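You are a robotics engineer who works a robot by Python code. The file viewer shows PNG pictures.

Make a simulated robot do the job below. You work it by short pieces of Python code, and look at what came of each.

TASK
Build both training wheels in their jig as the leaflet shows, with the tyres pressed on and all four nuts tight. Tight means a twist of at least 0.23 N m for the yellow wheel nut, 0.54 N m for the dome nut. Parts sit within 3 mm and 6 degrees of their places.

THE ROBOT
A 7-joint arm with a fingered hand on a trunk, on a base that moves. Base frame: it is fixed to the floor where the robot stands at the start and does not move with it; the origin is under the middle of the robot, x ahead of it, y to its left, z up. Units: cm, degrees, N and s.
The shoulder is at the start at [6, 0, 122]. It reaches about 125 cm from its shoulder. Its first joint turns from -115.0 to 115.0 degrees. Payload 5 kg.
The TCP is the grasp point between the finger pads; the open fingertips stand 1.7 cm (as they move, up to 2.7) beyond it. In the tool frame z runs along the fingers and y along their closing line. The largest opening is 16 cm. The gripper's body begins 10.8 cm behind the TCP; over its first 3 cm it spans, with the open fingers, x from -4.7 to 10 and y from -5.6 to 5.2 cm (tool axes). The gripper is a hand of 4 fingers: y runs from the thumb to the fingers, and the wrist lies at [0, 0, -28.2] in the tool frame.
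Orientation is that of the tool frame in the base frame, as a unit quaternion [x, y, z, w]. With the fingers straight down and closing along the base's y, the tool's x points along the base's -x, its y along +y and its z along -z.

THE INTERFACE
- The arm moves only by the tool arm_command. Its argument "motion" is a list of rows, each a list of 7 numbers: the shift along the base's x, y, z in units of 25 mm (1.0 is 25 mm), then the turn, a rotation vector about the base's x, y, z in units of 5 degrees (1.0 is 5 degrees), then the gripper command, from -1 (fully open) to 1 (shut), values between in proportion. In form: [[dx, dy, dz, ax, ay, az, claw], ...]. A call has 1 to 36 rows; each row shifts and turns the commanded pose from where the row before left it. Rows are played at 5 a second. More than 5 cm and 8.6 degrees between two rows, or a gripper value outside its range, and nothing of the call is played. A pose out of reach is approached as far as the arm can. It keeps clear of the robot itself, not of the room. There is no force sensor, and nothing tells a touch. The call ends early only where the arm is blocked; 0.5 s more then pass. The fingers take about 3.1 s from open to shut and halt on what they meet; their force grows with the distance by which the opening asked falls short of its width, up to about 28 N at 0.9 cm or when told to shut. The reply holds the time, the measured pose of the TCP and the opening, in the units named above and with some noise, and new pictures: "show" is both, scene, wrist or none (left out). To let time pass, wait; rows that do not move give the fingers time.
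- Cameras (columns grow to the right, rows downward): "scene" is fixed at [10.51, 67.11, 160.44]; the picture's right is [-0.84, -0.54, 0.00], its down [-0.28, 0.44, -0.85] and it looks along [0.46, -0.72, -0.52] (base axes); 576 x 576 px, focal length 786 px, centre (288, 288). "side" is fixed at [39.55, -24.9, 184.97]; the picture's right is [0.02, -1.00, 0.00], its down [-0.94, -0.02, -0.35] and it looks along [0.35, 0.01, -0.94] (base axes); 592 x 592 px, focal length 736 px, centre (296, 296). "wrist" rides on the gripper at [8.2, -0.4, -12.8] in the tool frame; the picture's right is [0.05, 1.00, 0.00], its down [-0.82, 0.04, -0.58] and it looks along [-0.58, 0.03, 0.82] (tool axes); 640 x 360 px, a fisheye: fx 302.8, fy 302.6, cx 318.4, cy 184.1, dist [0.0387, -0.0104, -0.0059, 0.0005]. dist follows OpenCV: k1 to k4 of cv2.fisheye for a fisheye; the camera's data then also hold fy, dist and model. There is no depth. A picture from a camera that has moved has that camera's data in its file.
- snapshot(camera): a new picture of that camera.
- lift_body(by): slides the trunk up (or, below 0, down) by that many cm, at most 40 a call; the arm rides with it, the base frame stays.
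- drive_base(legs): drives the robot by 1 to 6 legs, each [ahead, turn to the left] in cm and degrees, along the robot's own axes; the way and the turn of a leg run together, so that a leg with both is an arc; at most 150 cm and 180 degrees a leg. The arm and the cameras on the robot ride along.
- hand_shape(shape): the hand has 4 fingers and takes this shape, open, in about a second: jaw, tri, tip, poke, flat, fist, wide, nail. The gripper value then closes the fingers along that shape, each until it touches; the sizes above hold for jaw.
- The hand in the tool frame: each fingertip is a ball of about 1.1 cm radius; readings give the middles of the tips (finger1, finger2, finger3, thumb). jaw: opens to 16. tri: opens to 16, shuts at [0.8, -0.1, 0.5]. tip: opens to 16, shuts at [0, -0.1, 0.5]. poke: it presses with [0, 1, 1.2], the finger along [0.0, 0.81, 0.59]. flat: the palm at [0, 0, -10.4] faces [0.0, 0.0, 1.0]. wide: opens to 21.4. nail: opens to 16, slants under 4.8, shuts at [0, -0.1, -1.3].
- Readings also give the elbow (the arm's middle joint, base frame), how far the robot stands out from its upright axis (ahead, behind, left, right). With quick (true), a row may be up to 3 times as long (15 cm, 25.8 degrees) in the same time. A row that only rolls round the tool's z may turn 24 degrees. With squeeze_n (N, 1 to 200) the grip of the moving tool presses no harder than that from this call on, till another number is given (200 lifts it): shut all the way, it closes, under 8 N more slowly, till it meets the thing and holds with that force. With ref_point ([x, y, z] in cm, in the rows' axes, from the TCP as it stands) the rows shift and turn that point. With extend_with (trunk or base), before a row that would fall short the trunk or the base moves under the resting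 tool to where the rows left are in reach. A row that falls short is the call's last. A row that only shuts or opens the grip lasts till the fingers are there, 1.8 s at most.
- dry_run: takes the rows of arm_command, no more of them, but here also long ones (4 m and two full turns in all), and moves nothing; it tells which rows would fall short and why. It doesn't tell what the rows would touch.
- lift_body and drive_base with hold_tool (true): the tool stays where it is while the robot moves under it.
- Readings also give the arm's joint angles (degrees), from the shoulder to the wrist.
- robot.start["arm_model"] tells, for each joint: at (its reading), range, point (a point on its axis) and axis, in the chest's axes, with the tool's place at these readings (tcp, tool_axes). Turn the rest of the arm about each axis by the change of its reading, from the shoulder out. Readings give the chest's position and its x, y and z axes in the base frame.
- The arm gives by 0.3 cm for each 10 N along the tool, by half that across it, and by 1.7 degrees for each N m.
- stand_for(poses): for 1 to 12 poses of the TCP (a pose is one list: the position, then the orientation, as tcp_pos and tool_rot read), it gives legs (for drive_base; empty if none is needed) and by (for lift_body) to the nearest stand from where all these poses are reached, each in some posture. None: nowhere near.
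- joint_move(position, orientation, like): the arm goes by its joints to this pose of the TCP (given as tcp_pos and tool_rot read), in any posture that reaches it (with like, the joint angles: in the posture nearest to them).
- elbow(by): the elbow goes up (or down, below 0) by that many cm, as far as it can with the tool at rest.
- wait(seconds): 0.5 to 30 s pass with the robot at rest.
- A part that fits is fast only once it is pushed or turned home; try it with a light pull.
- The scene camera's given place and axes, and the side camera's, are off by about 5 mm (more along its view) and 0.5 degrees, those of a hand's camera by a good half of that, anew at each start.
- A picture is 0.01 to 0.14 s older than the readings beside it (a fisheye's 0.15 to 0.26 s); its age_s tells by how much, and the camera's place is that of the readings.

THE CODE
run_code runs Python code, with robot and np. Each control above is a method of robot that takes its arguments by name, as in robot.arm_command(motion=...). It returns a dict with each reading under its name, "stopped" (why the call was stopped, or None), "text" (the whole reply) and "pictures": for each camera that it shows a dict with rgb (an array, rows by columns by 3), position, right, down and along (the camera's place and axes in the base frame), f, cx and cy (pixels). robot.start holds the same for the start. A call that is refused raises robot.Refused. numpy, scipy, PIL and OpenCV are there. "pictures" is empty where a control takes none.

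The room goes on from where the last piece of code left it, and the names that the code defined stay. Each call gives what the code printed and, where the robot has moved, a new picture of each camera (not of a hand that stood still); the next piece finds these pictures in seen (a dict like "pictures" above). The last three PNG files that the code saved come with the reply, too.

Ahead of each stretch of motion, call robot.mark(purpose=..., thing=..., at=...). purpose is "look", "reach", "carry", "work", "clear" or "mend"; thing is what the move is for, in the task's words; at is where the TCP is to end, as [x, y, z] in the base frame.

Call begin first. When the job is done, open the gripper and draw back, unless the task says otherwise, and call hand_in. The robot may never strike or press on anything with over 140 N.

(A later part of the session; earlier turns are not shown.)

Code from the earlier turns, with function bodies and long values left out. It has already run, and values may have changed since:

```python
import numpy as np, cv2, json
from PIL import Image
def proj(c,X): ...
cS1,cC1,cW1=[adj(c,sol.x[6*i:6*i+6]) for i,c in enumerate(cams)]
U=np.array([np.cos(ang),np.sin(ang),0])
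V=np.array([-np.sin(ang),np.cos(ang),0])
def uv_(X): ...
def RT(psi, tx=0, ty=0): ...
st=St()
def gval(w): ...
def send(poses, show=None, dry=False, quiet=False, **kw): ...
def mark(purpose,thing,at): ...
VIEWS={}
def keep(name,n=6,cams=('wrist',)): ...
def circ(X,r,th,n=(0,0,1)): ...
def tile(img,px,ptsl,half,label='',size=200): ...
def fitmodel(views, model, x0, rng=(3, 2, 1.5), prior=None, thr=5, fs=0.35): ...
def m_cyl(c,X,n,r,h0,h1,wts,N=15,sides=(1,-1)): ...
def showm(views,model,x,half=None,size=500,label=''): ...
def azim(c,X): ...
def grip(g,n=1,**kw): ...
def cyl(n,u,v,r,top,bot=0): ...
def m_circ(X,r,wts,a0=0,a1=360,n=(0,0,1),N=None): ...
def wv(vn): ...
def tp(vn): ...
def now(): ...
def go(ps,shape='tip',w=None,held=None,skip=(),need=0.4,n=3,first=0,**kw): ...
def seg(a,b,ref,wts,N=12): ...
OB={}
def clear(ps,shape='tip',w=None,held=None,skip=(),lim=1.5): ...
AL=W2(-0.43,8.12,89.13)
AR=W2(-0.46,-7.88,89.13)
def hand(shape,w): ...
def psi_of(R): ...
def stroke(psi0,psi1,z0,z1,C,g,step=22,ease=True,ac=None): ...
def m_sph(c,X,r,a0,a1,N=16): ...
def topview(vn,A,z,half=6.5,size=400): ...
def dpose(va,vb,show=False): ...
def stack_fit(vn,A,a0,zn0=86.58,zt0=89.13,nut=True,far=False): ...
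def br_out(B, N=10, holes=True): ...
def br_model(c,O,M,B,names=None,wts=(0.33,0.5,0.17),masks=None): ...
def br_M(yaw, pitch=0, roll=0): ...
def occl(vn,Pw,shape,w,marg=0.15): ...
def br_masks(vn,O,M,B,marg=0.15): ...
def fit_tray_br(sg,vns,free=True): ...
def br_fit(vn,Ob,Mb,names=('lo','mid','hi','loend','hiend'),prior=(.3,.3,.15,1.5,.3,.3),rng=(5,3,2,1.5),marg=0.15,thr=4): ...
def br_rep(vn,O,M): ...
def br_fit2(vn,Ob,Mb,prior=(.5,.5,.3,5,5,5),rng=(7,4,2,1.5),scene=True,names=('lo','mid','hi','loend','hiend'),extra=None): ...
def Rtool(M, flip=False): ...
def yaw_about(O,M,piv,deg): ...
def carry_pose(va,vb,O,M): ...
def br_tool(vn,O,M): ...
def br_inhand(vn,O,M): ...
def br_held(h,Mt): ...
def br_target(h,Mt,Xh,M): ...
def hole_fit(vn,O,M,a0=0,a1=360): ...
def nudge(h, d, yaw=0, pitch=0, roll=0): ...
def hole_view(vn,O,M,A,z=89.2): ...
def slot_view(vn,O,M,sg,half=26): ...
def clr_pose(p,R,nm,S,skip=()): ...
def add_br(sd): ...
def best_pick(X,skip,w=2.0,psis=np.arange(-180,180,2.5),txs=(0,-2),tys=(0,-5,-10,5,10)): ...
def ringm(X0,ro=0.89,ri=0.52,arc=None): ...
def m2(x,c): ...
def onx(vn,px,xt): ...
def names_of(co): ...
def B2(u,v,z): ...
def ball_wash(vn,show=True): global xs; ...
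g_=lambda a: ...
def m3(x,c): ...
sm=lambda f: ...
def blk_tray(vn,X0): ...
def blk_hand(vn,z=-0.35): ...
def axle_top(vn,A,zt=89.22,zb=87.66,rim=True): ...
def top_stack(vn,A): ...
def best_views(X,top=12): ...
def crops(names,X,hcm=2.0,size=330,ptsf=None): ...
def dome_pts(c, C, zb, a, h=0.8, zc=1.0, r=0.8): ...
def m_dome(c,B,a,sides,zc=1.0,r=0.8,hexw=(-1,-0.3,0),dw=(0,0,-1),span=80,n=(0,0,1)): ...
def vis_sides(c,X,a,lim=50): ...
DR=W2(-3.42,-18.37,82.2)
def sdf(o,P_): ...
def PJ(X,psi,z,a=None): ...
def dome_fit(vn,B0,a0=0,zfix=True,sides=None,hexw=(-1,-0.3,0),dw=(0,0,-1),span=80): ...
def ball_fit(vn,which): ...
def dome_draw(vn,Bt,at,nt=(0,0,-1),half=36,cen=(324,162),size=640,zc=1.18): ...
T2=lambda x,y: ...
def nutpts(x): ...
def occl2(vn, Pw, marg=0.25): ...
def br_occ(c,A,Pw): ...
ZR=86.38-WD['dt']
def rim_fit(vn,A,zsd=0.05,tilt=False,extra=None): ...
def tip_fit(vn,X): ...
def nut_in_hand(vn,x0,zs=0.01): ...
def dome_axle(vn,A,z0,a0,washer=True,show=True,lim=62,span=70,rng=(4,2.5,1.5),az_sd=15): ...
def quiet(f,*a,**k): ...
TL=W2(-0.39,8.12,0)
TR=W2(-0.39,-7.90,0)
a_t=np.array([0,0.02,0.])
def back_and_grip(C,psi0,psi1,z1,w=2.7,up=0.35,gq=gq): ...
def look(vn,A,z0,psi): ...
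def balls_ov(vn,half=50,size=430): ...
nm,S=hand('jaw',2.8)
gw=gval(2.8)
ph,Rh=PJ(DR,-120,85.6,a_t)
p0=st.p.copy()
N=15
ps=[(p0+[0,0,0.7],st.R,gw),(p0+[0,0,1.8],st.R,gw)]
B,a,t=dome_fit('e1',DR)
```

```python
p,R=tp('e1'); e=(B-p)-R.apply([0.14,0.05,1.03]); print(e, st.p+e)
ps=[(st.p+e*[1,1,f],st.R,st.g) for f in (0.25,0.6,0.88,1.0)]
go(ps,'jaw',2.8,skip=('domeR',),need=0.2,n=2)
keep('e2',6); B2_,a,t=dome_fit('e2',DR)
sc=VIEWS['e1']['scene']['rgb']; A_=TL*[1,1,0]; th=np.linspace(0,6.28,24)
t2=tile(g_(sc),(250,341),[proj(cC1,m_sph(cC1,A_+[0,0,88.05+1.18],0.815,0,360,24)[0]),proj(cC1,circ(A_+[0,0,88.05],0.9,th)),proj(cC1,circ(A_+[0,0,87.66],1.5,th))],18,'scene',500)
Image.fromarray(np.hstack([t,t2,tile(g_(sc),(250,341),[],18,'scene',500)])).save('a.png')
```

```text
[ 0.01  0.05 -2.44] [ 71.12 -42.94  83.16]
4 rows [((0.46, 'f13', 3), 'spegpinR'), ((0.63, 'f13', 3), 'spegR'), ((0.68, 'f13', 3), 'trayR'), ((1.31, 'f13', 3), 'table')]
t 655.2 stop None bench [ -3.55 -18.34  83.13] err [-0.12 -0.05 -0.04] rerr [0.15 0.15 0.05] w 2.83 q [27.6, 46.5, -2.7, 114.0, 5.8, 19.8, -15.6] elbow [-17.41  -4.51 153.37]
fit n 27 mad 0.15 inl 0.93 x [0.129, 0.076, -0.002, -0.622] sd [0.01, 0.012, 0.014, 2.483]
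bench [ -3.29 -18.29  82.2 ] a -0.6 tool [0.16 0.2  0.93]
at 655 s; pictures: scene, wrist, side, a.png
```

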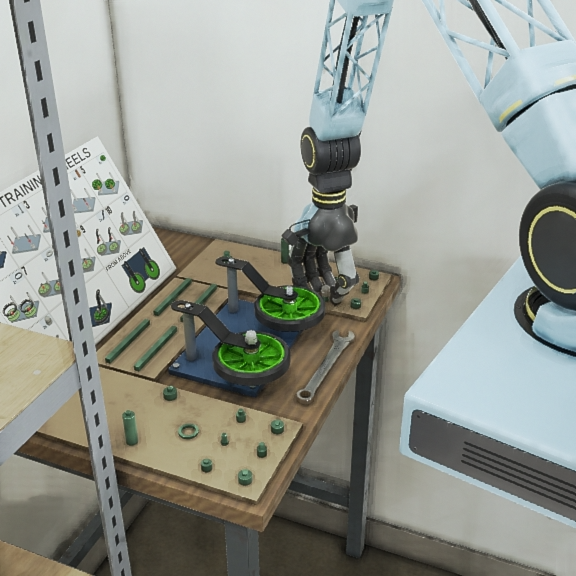

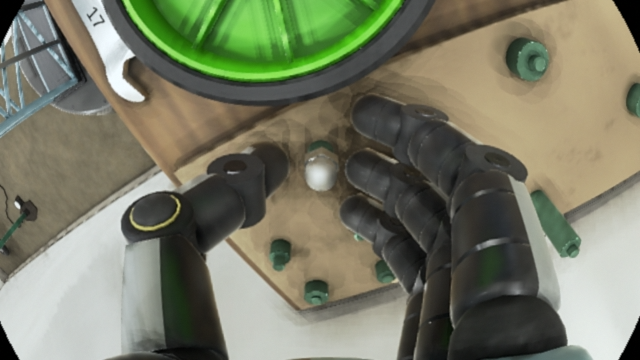

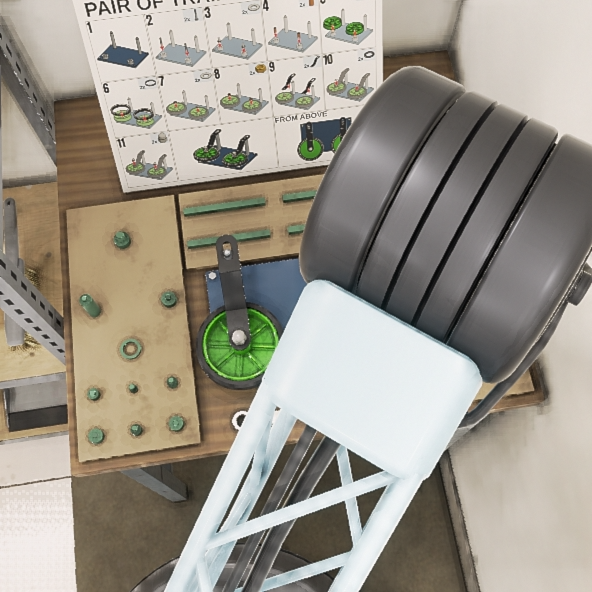

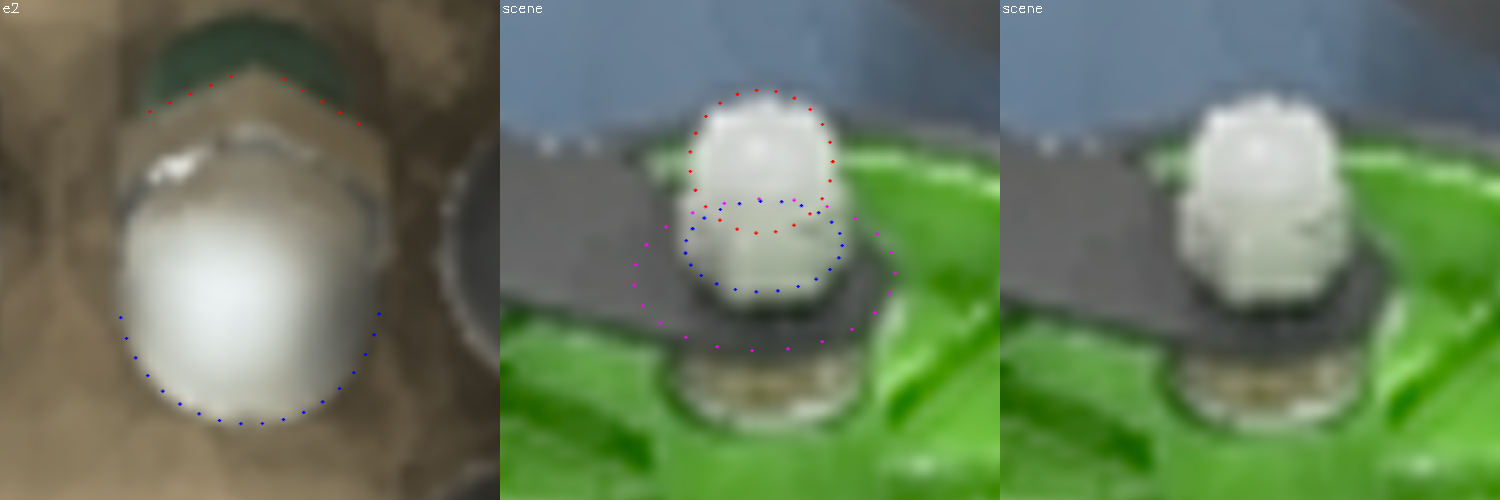

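```python
gq=gval(1.15)
p1=st.p+st.R.apply([0.0,0.12,-0.03])
send([(p1,st.R,gval(2.2))]+[(p1,st.R,gq)]*2,show='wrist')
keep('e3',6); B3_,a,t=dome_fit('e3',DR,span=55); print(st.last['fingertips'],st.last['width'])
Image.fromarray(np.hstack([t,balls_ov('e3',50,500)])).save('a.png')
```

```text
t 656.9 stop None bench [ -3.58 -18.33  83.13] err [-0.26 -0.   -0.07] rerr [0.17 0.18 0.04] w 1.2 q [27.6, 46.5, -2.7, 113.9, 5.8, 19.9, -15.6] elbow [-17.41  -4.51 153.37]
fit n 28 mad 0.15 inl 1.00 x [0.128, 0.022, 0.003, 0.634] sd [0.01, 0.014, 0.014, 2.565]
bench [ -3.29 -18.35  82.2 ] a 0.6 tool [0.12 0.26 0.92]
[[2.94, 1.36, 0.54], [-0.02, 1.86, 0.59], [-3.01, 1.24, 0.52], [0.0, -1.73, 0.28]] 1.2
at 657 s; pictures: scene, wrist, side, a.png
```

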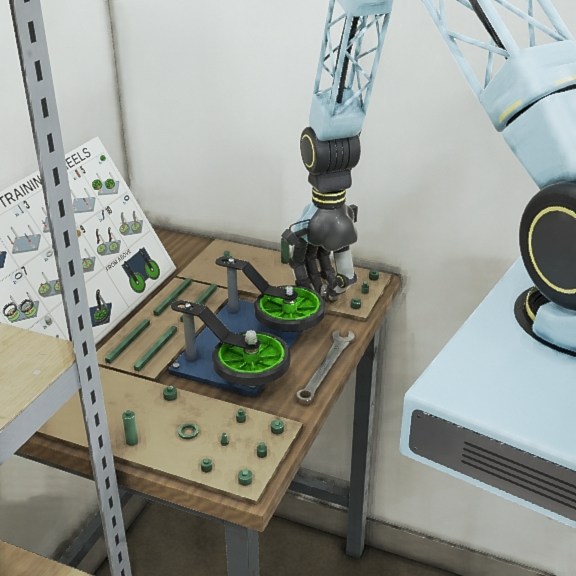

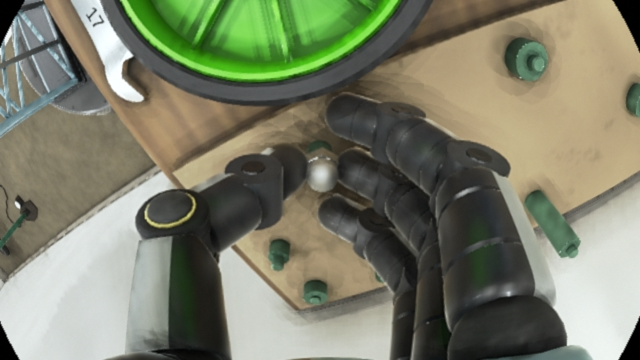

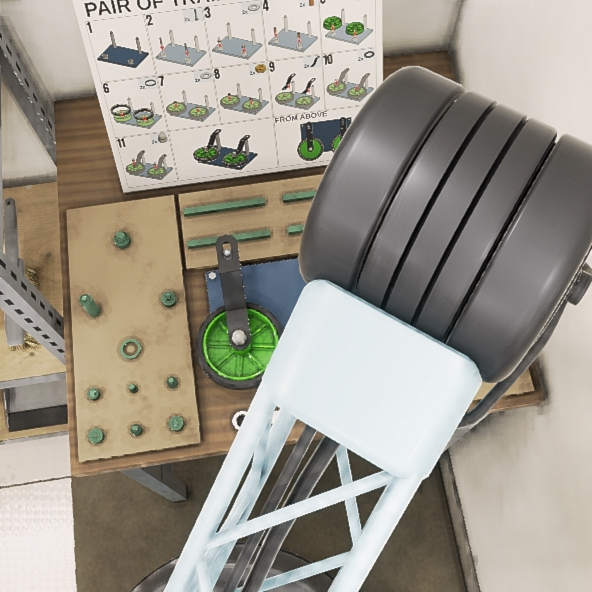

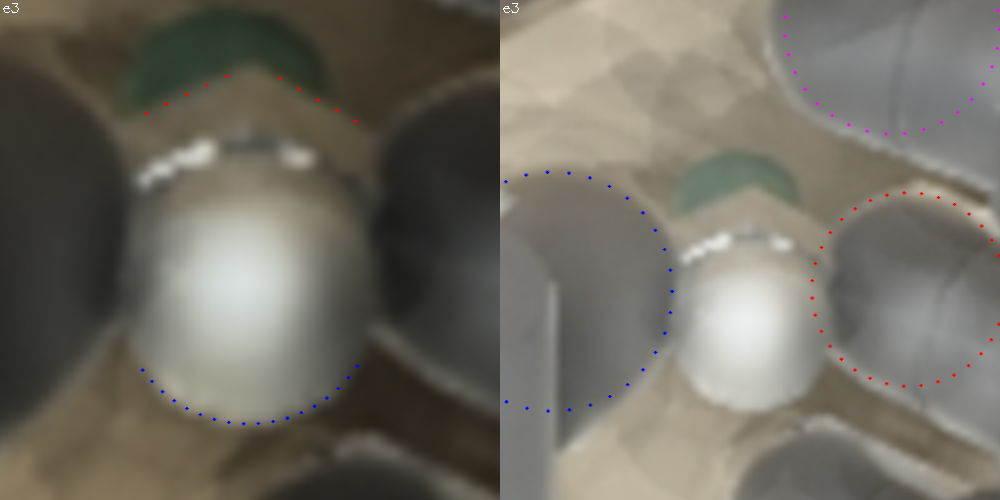

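```python
a_h=np.array([-0.02,0.18,0.0])
mark('carry','right dome nut',PJ(TR,100,89.6,a_h)[0])
p0=st.p.copy(); X0=p0+st.R.apply(a_h)
ps=[(p0+[0,0,dz],st.R,gq) for dz in (0.4,1.2,2.4,4.0)]
N=12
for i in range(1,N+1):
    z=np.interp(i,[0,1,2,3,4,9,N],[87.2,88.9,90.4,91.4,91.9,91.9,91.2])
    X=X0+(TR-X0)*sm((i-0.5)/(N-1.5)); psi=-120+220*np.interp(i,[0,1,2,10,11,12],[0,0.035,0.11,0.91,0.98,1])
    ps.append(PJ(X,psi,z,a_h)+(gq,))
held=np.array([[0.1,0.2,0.3,0.98]])
go(ps,'jaw',1.5,held=held,skip=('domeR',),need=0.3,n=2,quick=True)
OB.pop('domeR',None); cyl('dpegR',-3.45,-18.37,0.75,83.1)
keep('e4',8,('wrist','scene')); print(st.last['fingertips'],st.last['width'],st.last["joints allow a turn about the tool's z of"])
C,t=rim_fit('e4',AR); p,R=tp('e4'); print('tip in tool',R.inv().apply(C+[0,0,89.22-ZR]-p))
Image.fromarray(np.hstack([t,dome_draw('e4',[0.12,0.26,0.92],0,size=420,cen=(322,166)),balls_ov('e4',50,420)])).save('a.png')
```

```text
16 rows [((0.57, 'f13', 0), 'spegpinR'), ((0.61, 'f2', 15), 'axleR'), ((0.81, 'f13', 0), 'trayR'), ((0.83, 'f13', 0), 'spegR'), ((1.44, 'f13', 0), 'table')]
t 660.8 stop None bench [-0.31 -7.87 91.3 ] err [-0.1  0.   0.1] rerr [ 0.08 -0.06 -0.05] w 1.14 q [58.5, 48.3, 48.9, 120.7, -60.3, 40.4, -168.7] elbow [-31.04 -15.93 153.18]
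[[2.99, 1.47, 0.67], [0.06, 1.85, 0.68], [-2.92, 1.49, 0.56], [-0.02, -1.94, 0.38]] 1.14 [360.0, -10.0]
fit n 33 mad 0.08 inl 0.94 x [0.069, -0.169, 0.121, 0.0, -0.0] sd [0.011, 0.01, 0.033, 0.0, 0.0]
tip in tool [0.17 0.11 1.96]
at 661 s; pictures: scene, wrist, side, a.png
```

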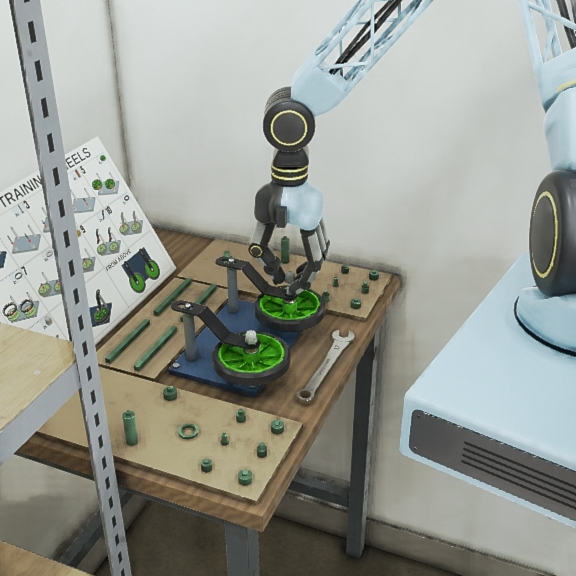

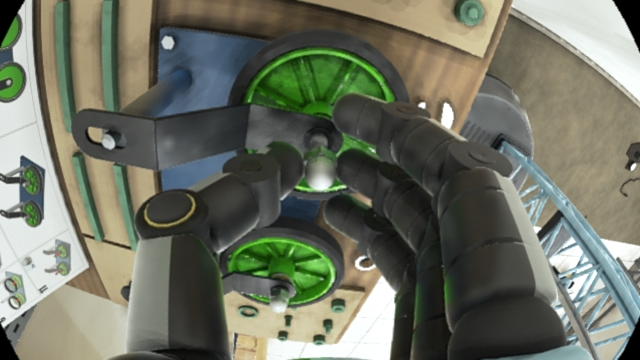

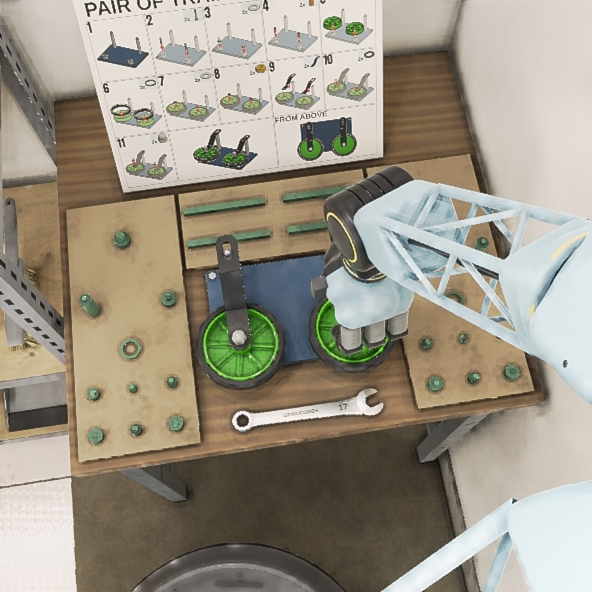

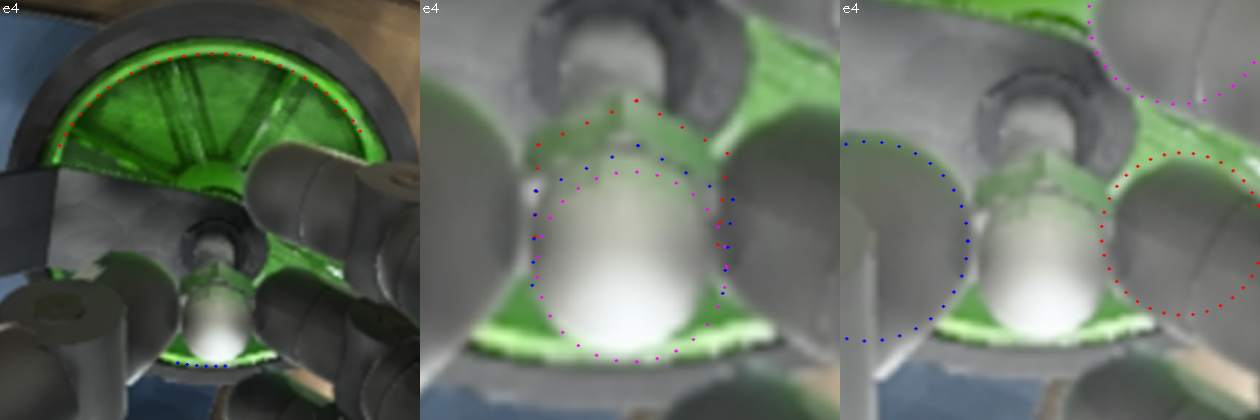

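```python
def nut_in_hand2(vn,x0,zs=0.01):
    c,im=wv(vn); p,R=tp(vn)
    def npts(x):
        B=p+R.apply(x[:3]); n=R.apply(np.array([x[3],x[4],-1])/np.linalg.norm([x[3],x[4],1])); e1=R.apply([1,0,0]); e1=e1-n*(e1@n); e1/=np.linalg.norm(e1); e2=np.cross(n,e1)
        return B,n,(lambda z,r,a:B+n*z+r*(np.cos(np.radians(a))*e1+np.sin(np.radians(a))*e2))
    def m(x,c):
        B,n,cr=npts(x); a=x[5]; out=[]
        for s_ in (60,-60):
            A_,B_=cr(0,0.9815,a),cr(0,0.9815,a+s_); out.append(seg(A_+(B_-A_)*0.15,A_+(B_-A_)*0.85,B-A_,(0.5,-1,1),7))
        P_,T_,C_,_=m_sph(c,B+n*1.18,0.815,30,150,18); out.append((P_,T_,C_,(0,0,-1)))
        return out
    x=fitmodel([(c,im)],m,x0,prior=[1,1,zs,.1,.1,15],rng=(3,2,1.2),thr=2)
    return x,showm([(c,g_(im))],m,x,half=32,size=500)[0]
x,t1=nut_in_hand2('e4',[0.15,0.15,0.98,0,0,0])
c,im=wv('e4'); az=azim(c,C); dz=C[2]-ZR
def m(x,c):
    P0=C*[1,1,0]+x[0]*U+x[1]*V+[0,0,dz]
    return [m_cyl(c,P0,(0,0,1),0.485,87.9,88.4,(-0.5,-0.5,-0.3),N=6),m_circ(P0+[0,0,87.78],0.485,(-0.5,-0.5,-0.3),az-60,az+60,N=10)]
xa=fitmodel([(c,im)],m,[0,0],prior=[.2,.2],rng=(3,2,1.5),thr=2); t2=showm([(c,g_(im))],m,xa,half=25,size=500)[0]
Tt=C*[1,1,0]+xa[0]*U+xa[1]*V+[0,0,89.22+dz]; print('tip in tool',R.inv().apply(Tt-p))
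Image.fromarray(np.hstack([t1,t2])).save('a.png')
```

```text
fit n 26 mad 0.20 inl 0.88 x [0.116, 0.054, 0.981, 0.062, 0.079, -0.231] sd [0.02, 0.032, 0.013, 0.021, 0.031, 2.78]
fit n 19 mad 0.22 inl 0.63 x [-0.035, 0.025] sd [0.013, 0.02]
tip in tool [0.14 0.14 1.96]
at 661 s; pictures: a.png
```

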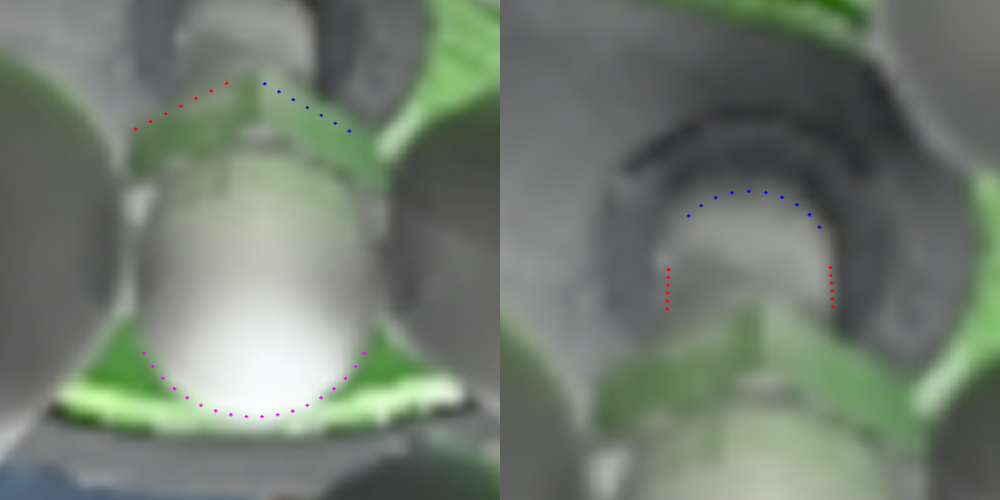

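```python
p0=st.p.copy()+st.R.apply([0.01,0.04,0]); ps=[(p0-[0,0,dz],st.R,gq) for dz in (0.4,0.75,1.0,1.25,1.48,1.62,1.62)]
send(ps,show='wrist')
keep('e5',8,('wrist','scene')); print(st.last['fingertips'],st.last['width'])
C,t=rim_fit('e5',AR); p,R=tp('e5'); print('tip in tool',R.inv().apply(C+[0,0,89.22-ZR]-p))
x,t1=nut_in_hand2('e5',[0.15,0.1,0.98,0,0,0])
Image.fromarray(np.hstack([cv2.resize(t,(500,500)),t1,balls_ov('e5',50,500)])).save('a.png')
```

```text
t 662.4 stop None bench [-0.35 -7.83 89.49] err [-0.11  0.05 -0.09] rerr [ 0.07 -0.02 -0.08] w 1.1 q [57.3, 49.5, 47.1, 120.5, -62.1, 39.1, -167.2] elbow [-30.1  -16.33 151.71]
[[2.99, 1.47, 0.67], [0.06, 1.85, 0.68], [-2.92, 1.49, 0.56], [0.05, -1.91, 0.48]] 1.1
fit n 32 mad 0.08 inl 0.97 x [0.017, -0.142, -0.103, 0.0, -0.0] sd [0.011, 0.009, 0.03, 0.0, 0.0]
tip in tool [0.17 0.12 0.37]
fit n 30 mad 0.14 inl 1.00 x [0.026, 0.148, 0.981, 0.122, -0.014, -0.549] sd [0.015, 0.022, 0.013, 0.015, 0.023, 2.075]
at 662 s; pictures: scene, wrist, side, a.png
```

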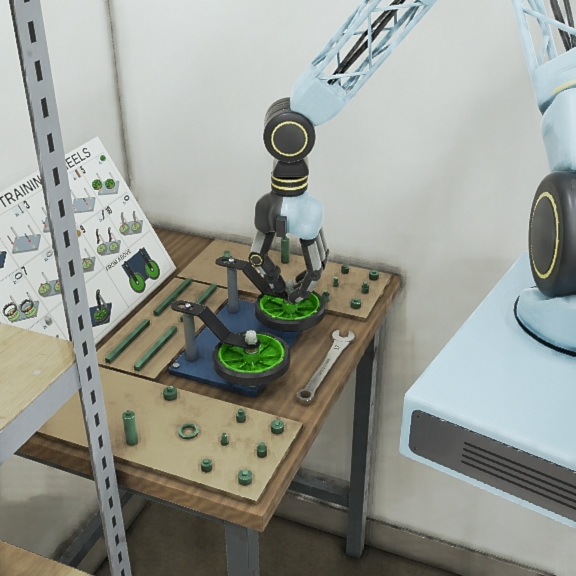

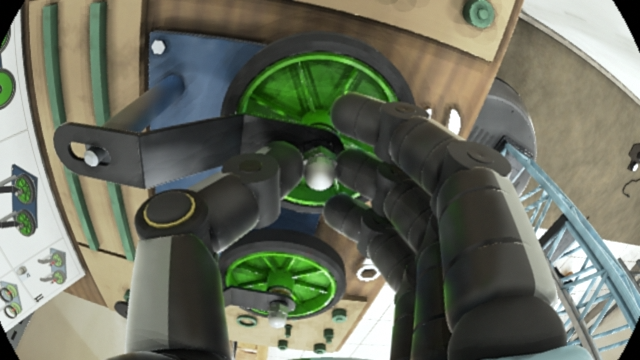

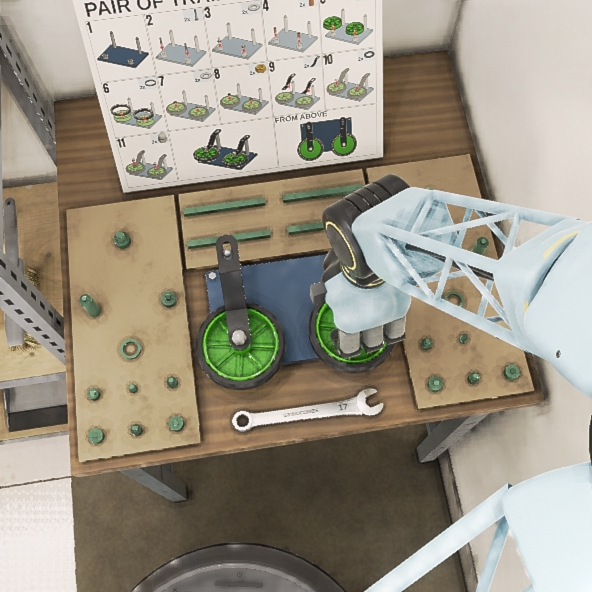

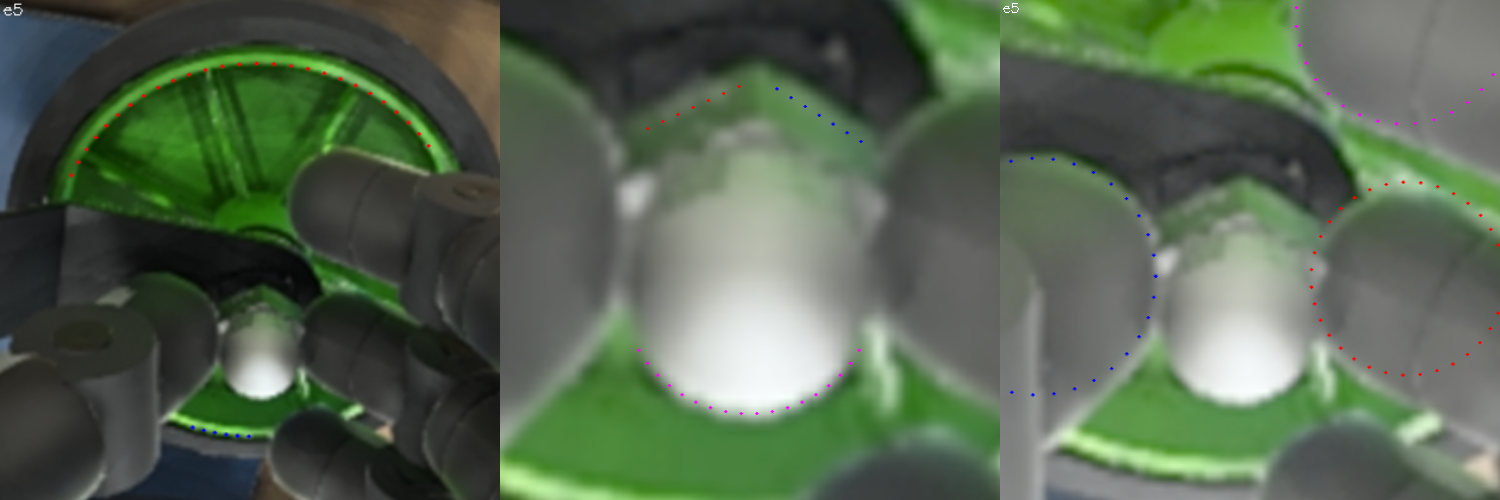

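```python
mark('work','right dome nut',PJ(TR,-348,89.38,a_t)[0])
a_h=np.array([0.0,0.08,0])
s=stroke(100,-348,89.5,89.36,TR,gq,step=22,ac=a_h)
ps=[]
for i,(p,R,g) in enumerate(s): ps.append((p+[0,0,0.04*(i==0)],R,g))
print(clear(ps,'jaw',1.2,skip=('axleR',))[:3]); print(send(ps,dry=True)[:30])
send(ps,show='wrist')
x=look('e6',AR,88.4,-348)
```

```text
[((0.0, 'f2', 20), 'BLoR'), ((0.33, 'f2', 19), 'nutR'), ((0.49, 'f13', 12), 'BSR')]
every row is in reach
fingerti
t 667.2 stop None bench [-0.37 -8.03 89.36] err [ 0.01 -0.05  0.  ] rerr [ 0.16 -0.03  0.11] w 1.08 q [-21.0, 52.2, -50.7, 120.4, 65.6, 42.1, 172.8] elbow [ -6.74  23.66 150.66]
fit n 29 mad 0.10 inl 0.97 x [-0.111, -0.108, -0.005, 0.0, -0.0] sd [0.011, 0.009, 0.054, 0.0, 0.0]
fit n 50 mad 0.19 inl 0.78 x [0.021, -0.001, 88.522, -176.327] sd [0.019, 0.011, 0.032, 2.018]
e6 nut bottom 88.52 corner -176.3 axle [-0.55 -7.99] in tool [0.15 0.1  0.84]
lag -8.3 twist [-0.02  0.11  0.2 ] [[3.09, 1.61, 0.57], [-0.01, 1.89, 0.45], [-2.92, 1.49, 0.56], [0.03, -1.8, 0.5]]
at 667 s; pictures: scene, wrist, side, a.png
```

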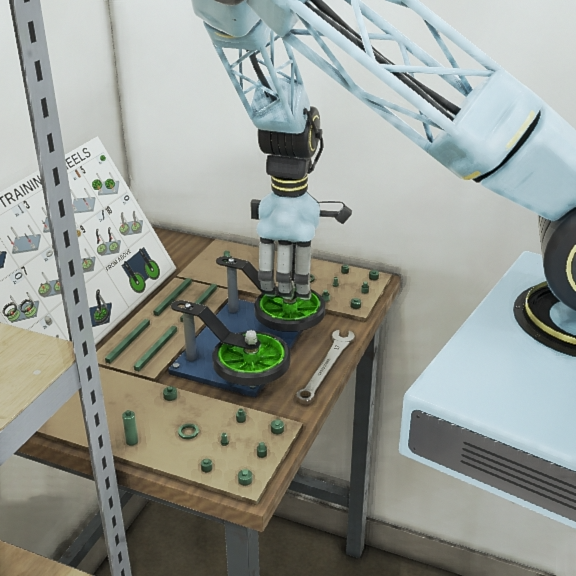

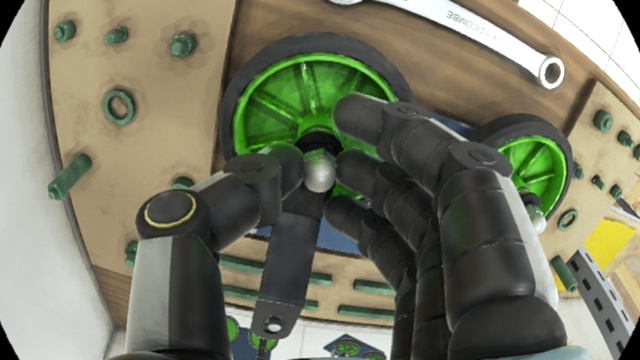

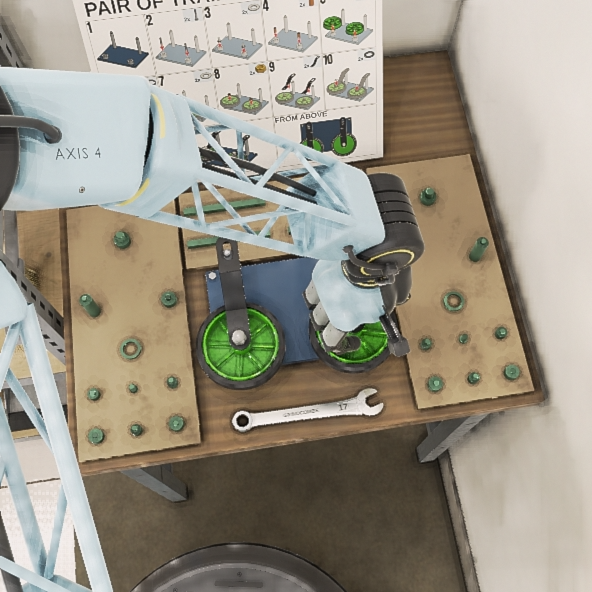

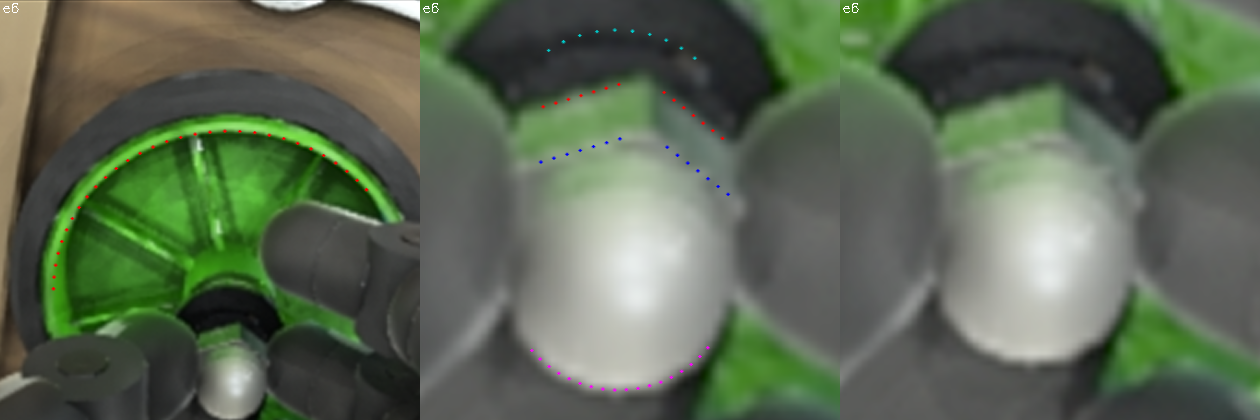

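```python
gq=gval(0.85)
ps=back_and_grip(TR,-348,102,89.5,gq=gq)
print(clear(ps[:-2],'jaw',2.7,skip=('axleR',))[:3])
send(ps,show='wrist'); keep('e7a',3); print(st.last['fingertips'])
ps=stroke(102,-130,89.5,89.43,TR,gq,step=22,ac=a_h)
send(ps,show='wrist')
x=look('e7',AR,88.4,-130+8)
Image.fromarray(tile(g_(wv('e7a')[1]),(322,168),[],34,'e7a',420)).save('b.png')
```

```text
[((0.14, 'thumb', 21), 'BLoR'), ((0.43, 'f13', 10), 'BSR'), ((0.71, 'f2', 0), 'nutR')]
t 674.8 stop None bench [-0.42 -7.69 89.48] err [-0.08  0.19 -0.02] rerr [-0.24  0.    0.26] w 1.16 q [56.2, 48.8, 45.7, 120.6, -61.3, 38.2, -170.0] elbow [-29.52 -15.45 152.71]
[[3.01, 1.03, 0.32], [0.03, 2.16, 0.68], [-2.98, 0.92, 0.27], [-0.03, -1.35, 0.19]]
t 677.7 stop None bench [-0.46 -7.92 89.47] err [ 0.   -0.07  0.04] rerr [ 0.18 -0.23 -0.08] w 1.14 q [15.3, 37.8, -5.1, 120.8, 9.4, 21.6, 1.4] elbow [-17.6    4.54 158.91]
fit n 34 mad 0.17 inl 0.88 x [0.173, -0.02, -0.055, -0.0, -0.0] sd [0.015, 0.009, 0.039, 0.0, 0.0]
fit n 50 mad 0.35 inl 0.80 x [-0.001, -0.096, 88.372, 64.986] sd [0.012, 0.015, 0.026, 2.639]
e7 nut bottom 88.37 corner 65.0 axle [-0.29 -8.  ] in tool [0.05 0.18 1.16]
lag 7.0 twist [ 0.33 -0.34 -0.11] [[2.95, 1.27, 0.51], [0.04, 1.81, 0.68], [-3.0, 1.27, 0.44], [-0.04, -1.84, 0.44]]
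at 678 s; pictures: scene, wrist, side, a.png, b.png
```

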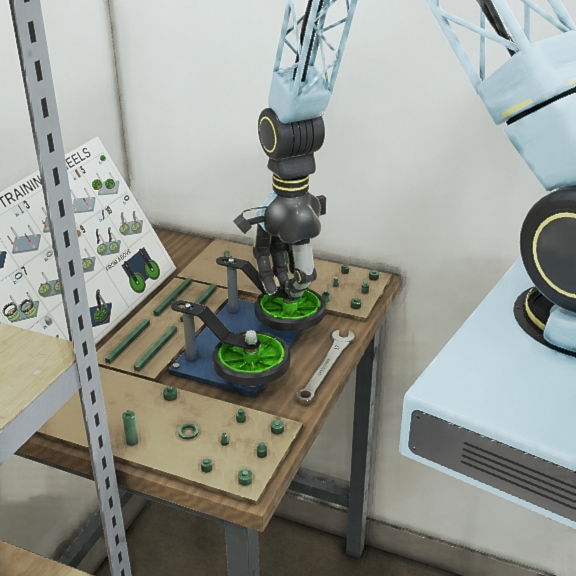

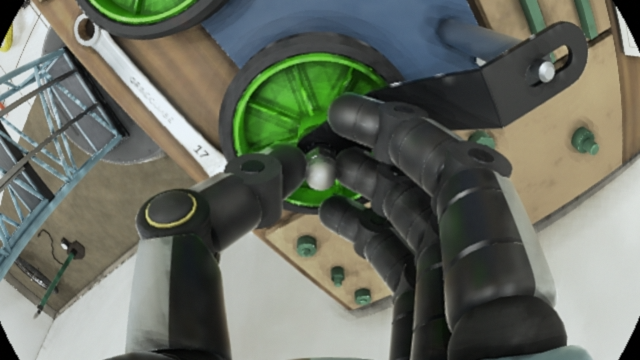

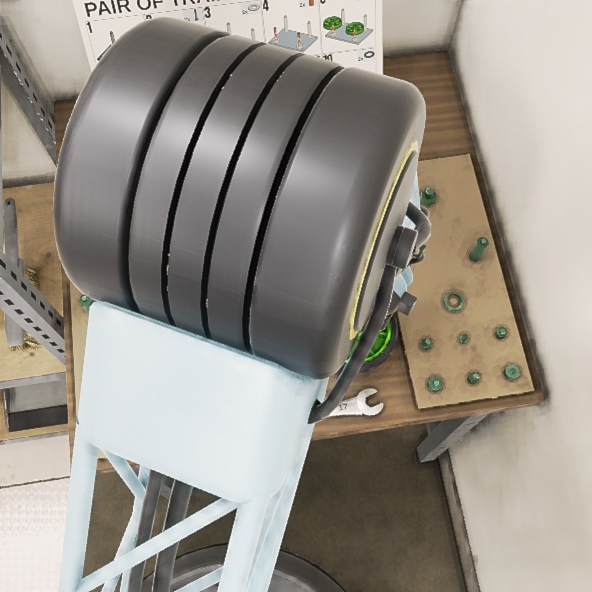

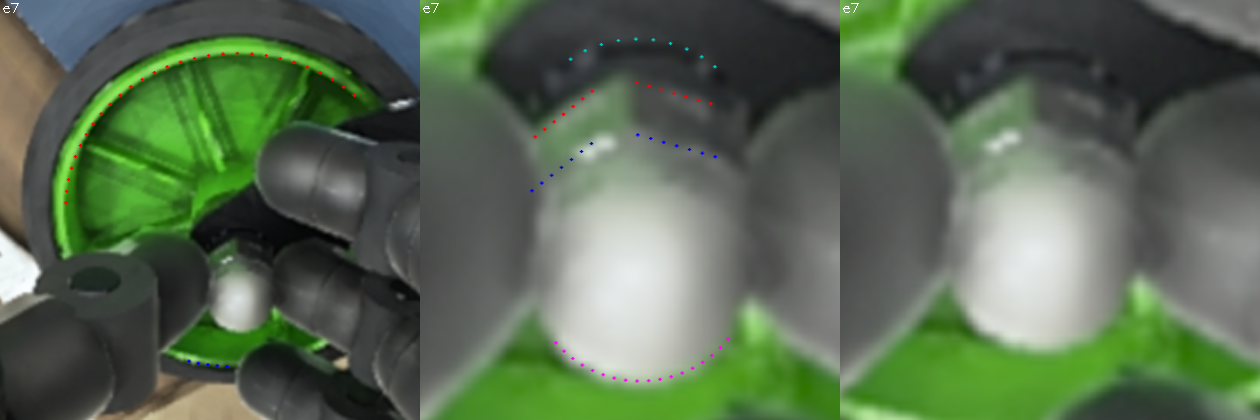

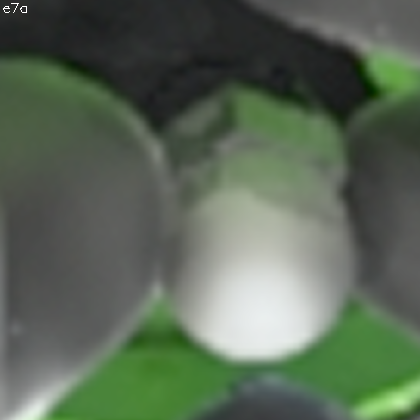

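```python
ps=stroke(-130,-350,89.43,89.36,TR,gq,step=22,ac=a_h)
send(ps,show='wrist')
x=look('e8',AR,88.3,-350+8)
```

```text
t 680.4 stop None bench [-0.32 -7.94 89.42] err [0.05 0.04 0.06] rerr [-0.08 -0.29 -0.1 ] w 0.98 q [-23.8, 55.0, -54.6, 120.5, 69.4, 45.5, 172.6] elbow [ -5.65  25.82 148.77]
fit n 31 mad 0.09 inl 0.94 x [-0.222, -0.119, 0.045, -0.0, -0.0] sd [0.013, 0.009, 0.062, 0.0, 0.0]
fit n 41 mad 0.33 inl 0.80 x [0.141, 0.077, 88.087, -159.333] sd [0.02, 0.014, 0.031, 3.717]
e8 nut bottom 88.09 corner -159.3 axle [-0.54 -7.92] in tool [0.12 0.17 1.37]
lag 2.7 twist [-0.07 -0.25  0.11] [[3.04, 1.45, 0.56], [0.01, 1.59, 0.6], [-3.02, 1.32, 0.49], [-0.03, -1.49, 0.25]]
at 680 s; pictures: scene, wrist, side, a.png
```

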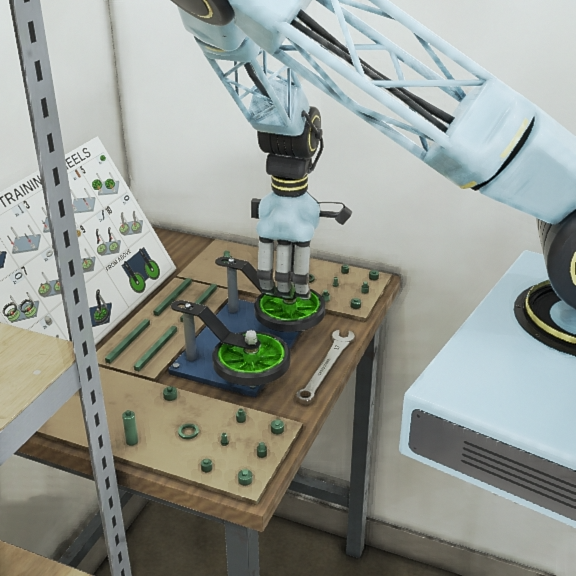

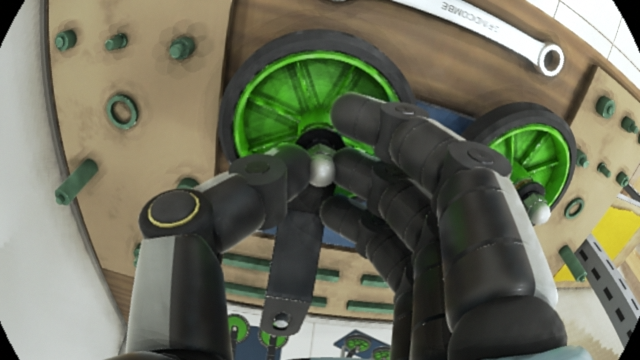

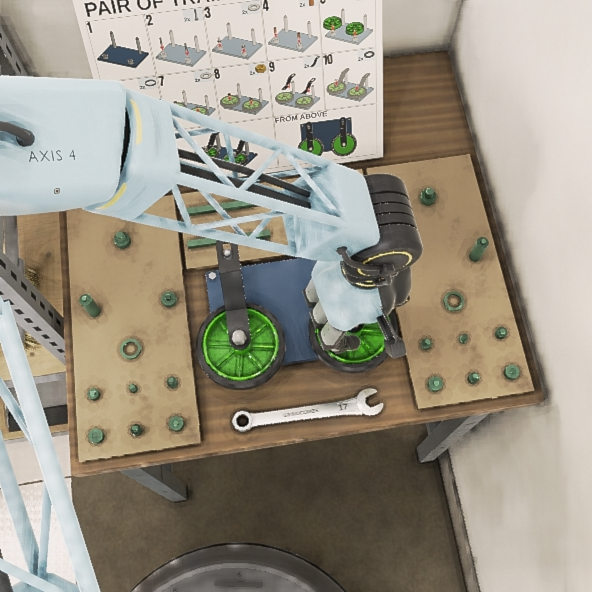

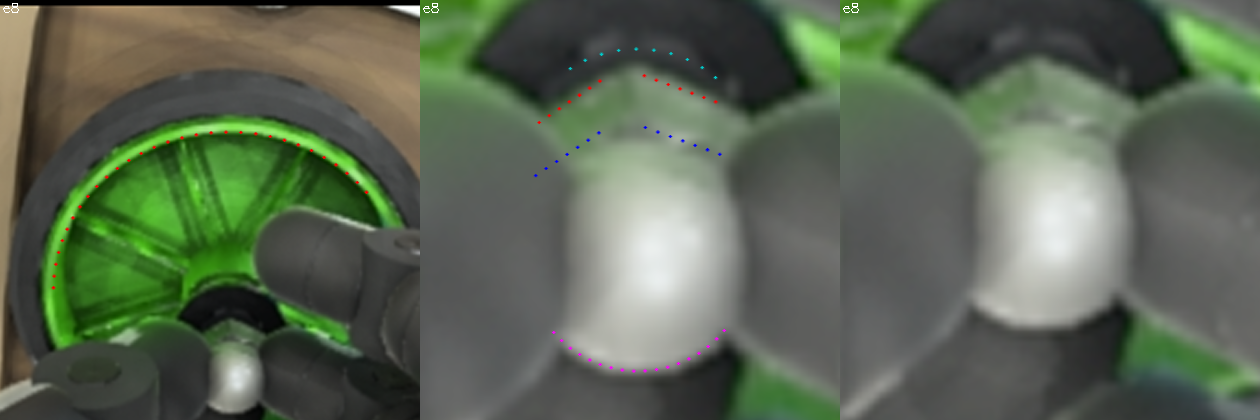

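```python
grip(gval(2.7),1)
x=look('e9',AR,88.28,-350+5)
```

```text
t 681.9 stop None bench [-0.41 -7.97 89.36] err [-0.03  0.    0.  ] rerr [ 0.01 -0.1   0.29] w 2.63 q [-23.7, 55.0, -54.5, 120.5, 69.3, 45.4, 172.3] elbow [ -6.15  25.36 148.44]
fit n 30 mad 0.13 inl 0.97 x [-0.129, -0.021, 0.001, -0.0, 0.0] sd [0.011, 0.009, 0.053, 0.0, 0.0]
fit n 51 mad 0.21 inl 0.80 x [0.039, 0.03, 88.278, -168.266] sd [0.015, 0.01, 0.025, 2.321]
e9 nut bottom 88.28 corner -168.3 axle [-0.55 -7.87] in tool [0.12 0.12 1.08]
lag -3.3 twist [ 0.   -0.    0.45] [[2.97, 2.43, 0.6], [-0.03, 2.41, 0.56], [-2.94, 2.24, 0.59], [0.02, -2.42, 0.38]]
at 682 s; pictures: scene, wrist, side, a.png
```

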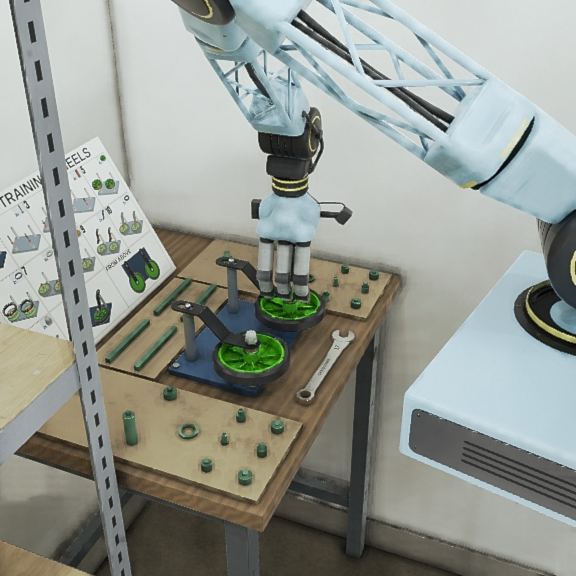

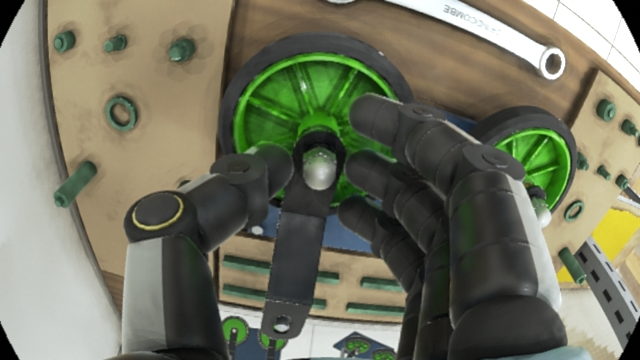

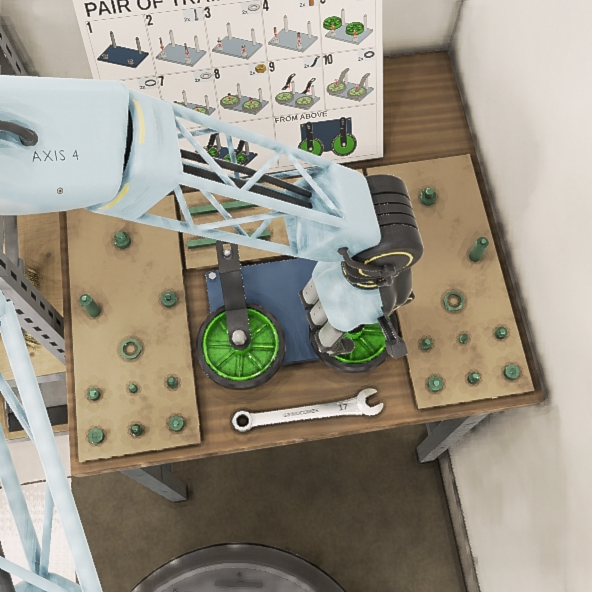

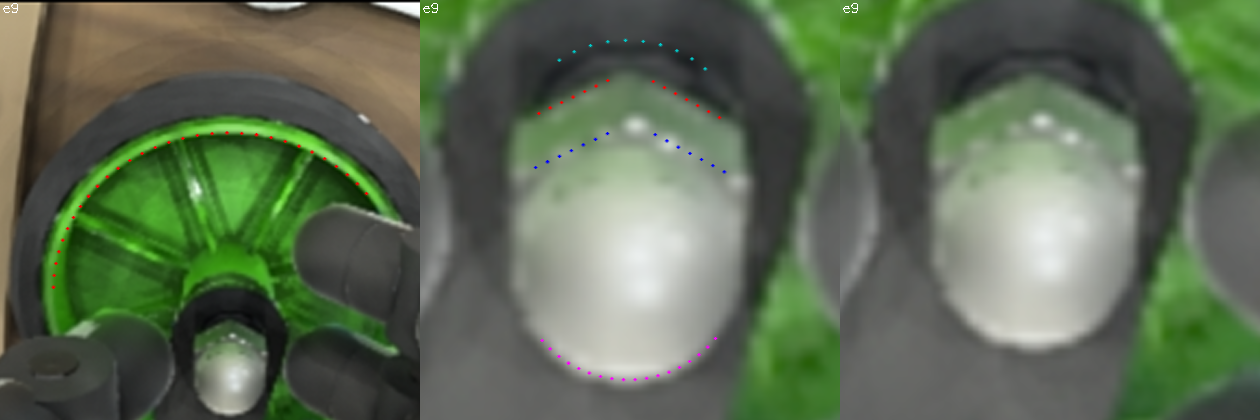

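```python
gq=gval(1.0)
a_t_save=a_t.copy(); a_t=np.array([0,0.12,0.])
ps=back_and_grip(TR,-350,72,89.42,gq=gq)[1:]
a_t=a_t_save
send(ps,quiet=True); print(st.last['fingertips'])
ps=stroke(72,-350,89.42,89.35,TR,gq,step=22,ac=a_h)
send(ps,show='wrist')
x=look('e10',AR,88.12,-350+8)
```

```text
[[3.01, 0.82, 0.29], [-0.04, 1.98, 0.72], [-2.96, 0.93, 0.34], [0.03, -1.42, 0.22]]
t 693.0 stop None bench [-0.26 -8.07 89.33] err [ 0.13 -0.07 -0.02] rerr [-0.11 -0.17  0.09] w 0.96 q [-23.9, 55.1, -55.0, 120.5, 69.2, 45.8, 172.6] elbow [ -5.97  25.83 148.59]
fit n 32 mad 0.15 inl 0.97 x [0.034, -0.076, -0.07, 0.0, -0.0] sd [0.015, 0.01, 0.08, 0.0, 0.0]
fit n 42 mad 0.17 inl 0.86 x [0.025, -0.02, 88.137, -161.776] sd [0.019, 0.01, 0.032, 2.262]
e10 nut bottom 88.14 corner -161.8 axle [-0.4  -7.98] in tool [0.13 0.12 1.26]
lag 0.2 twist [-0.11 -0.02  0.11] [[2.98, 1.35, 0.53], [0.04, 1.64, 0.62], [-3.1, 1.35, 0.61], [-0.03, -1.77, 0.46]]
at 693 s; pictures: scene, wrist, side, a.png
```

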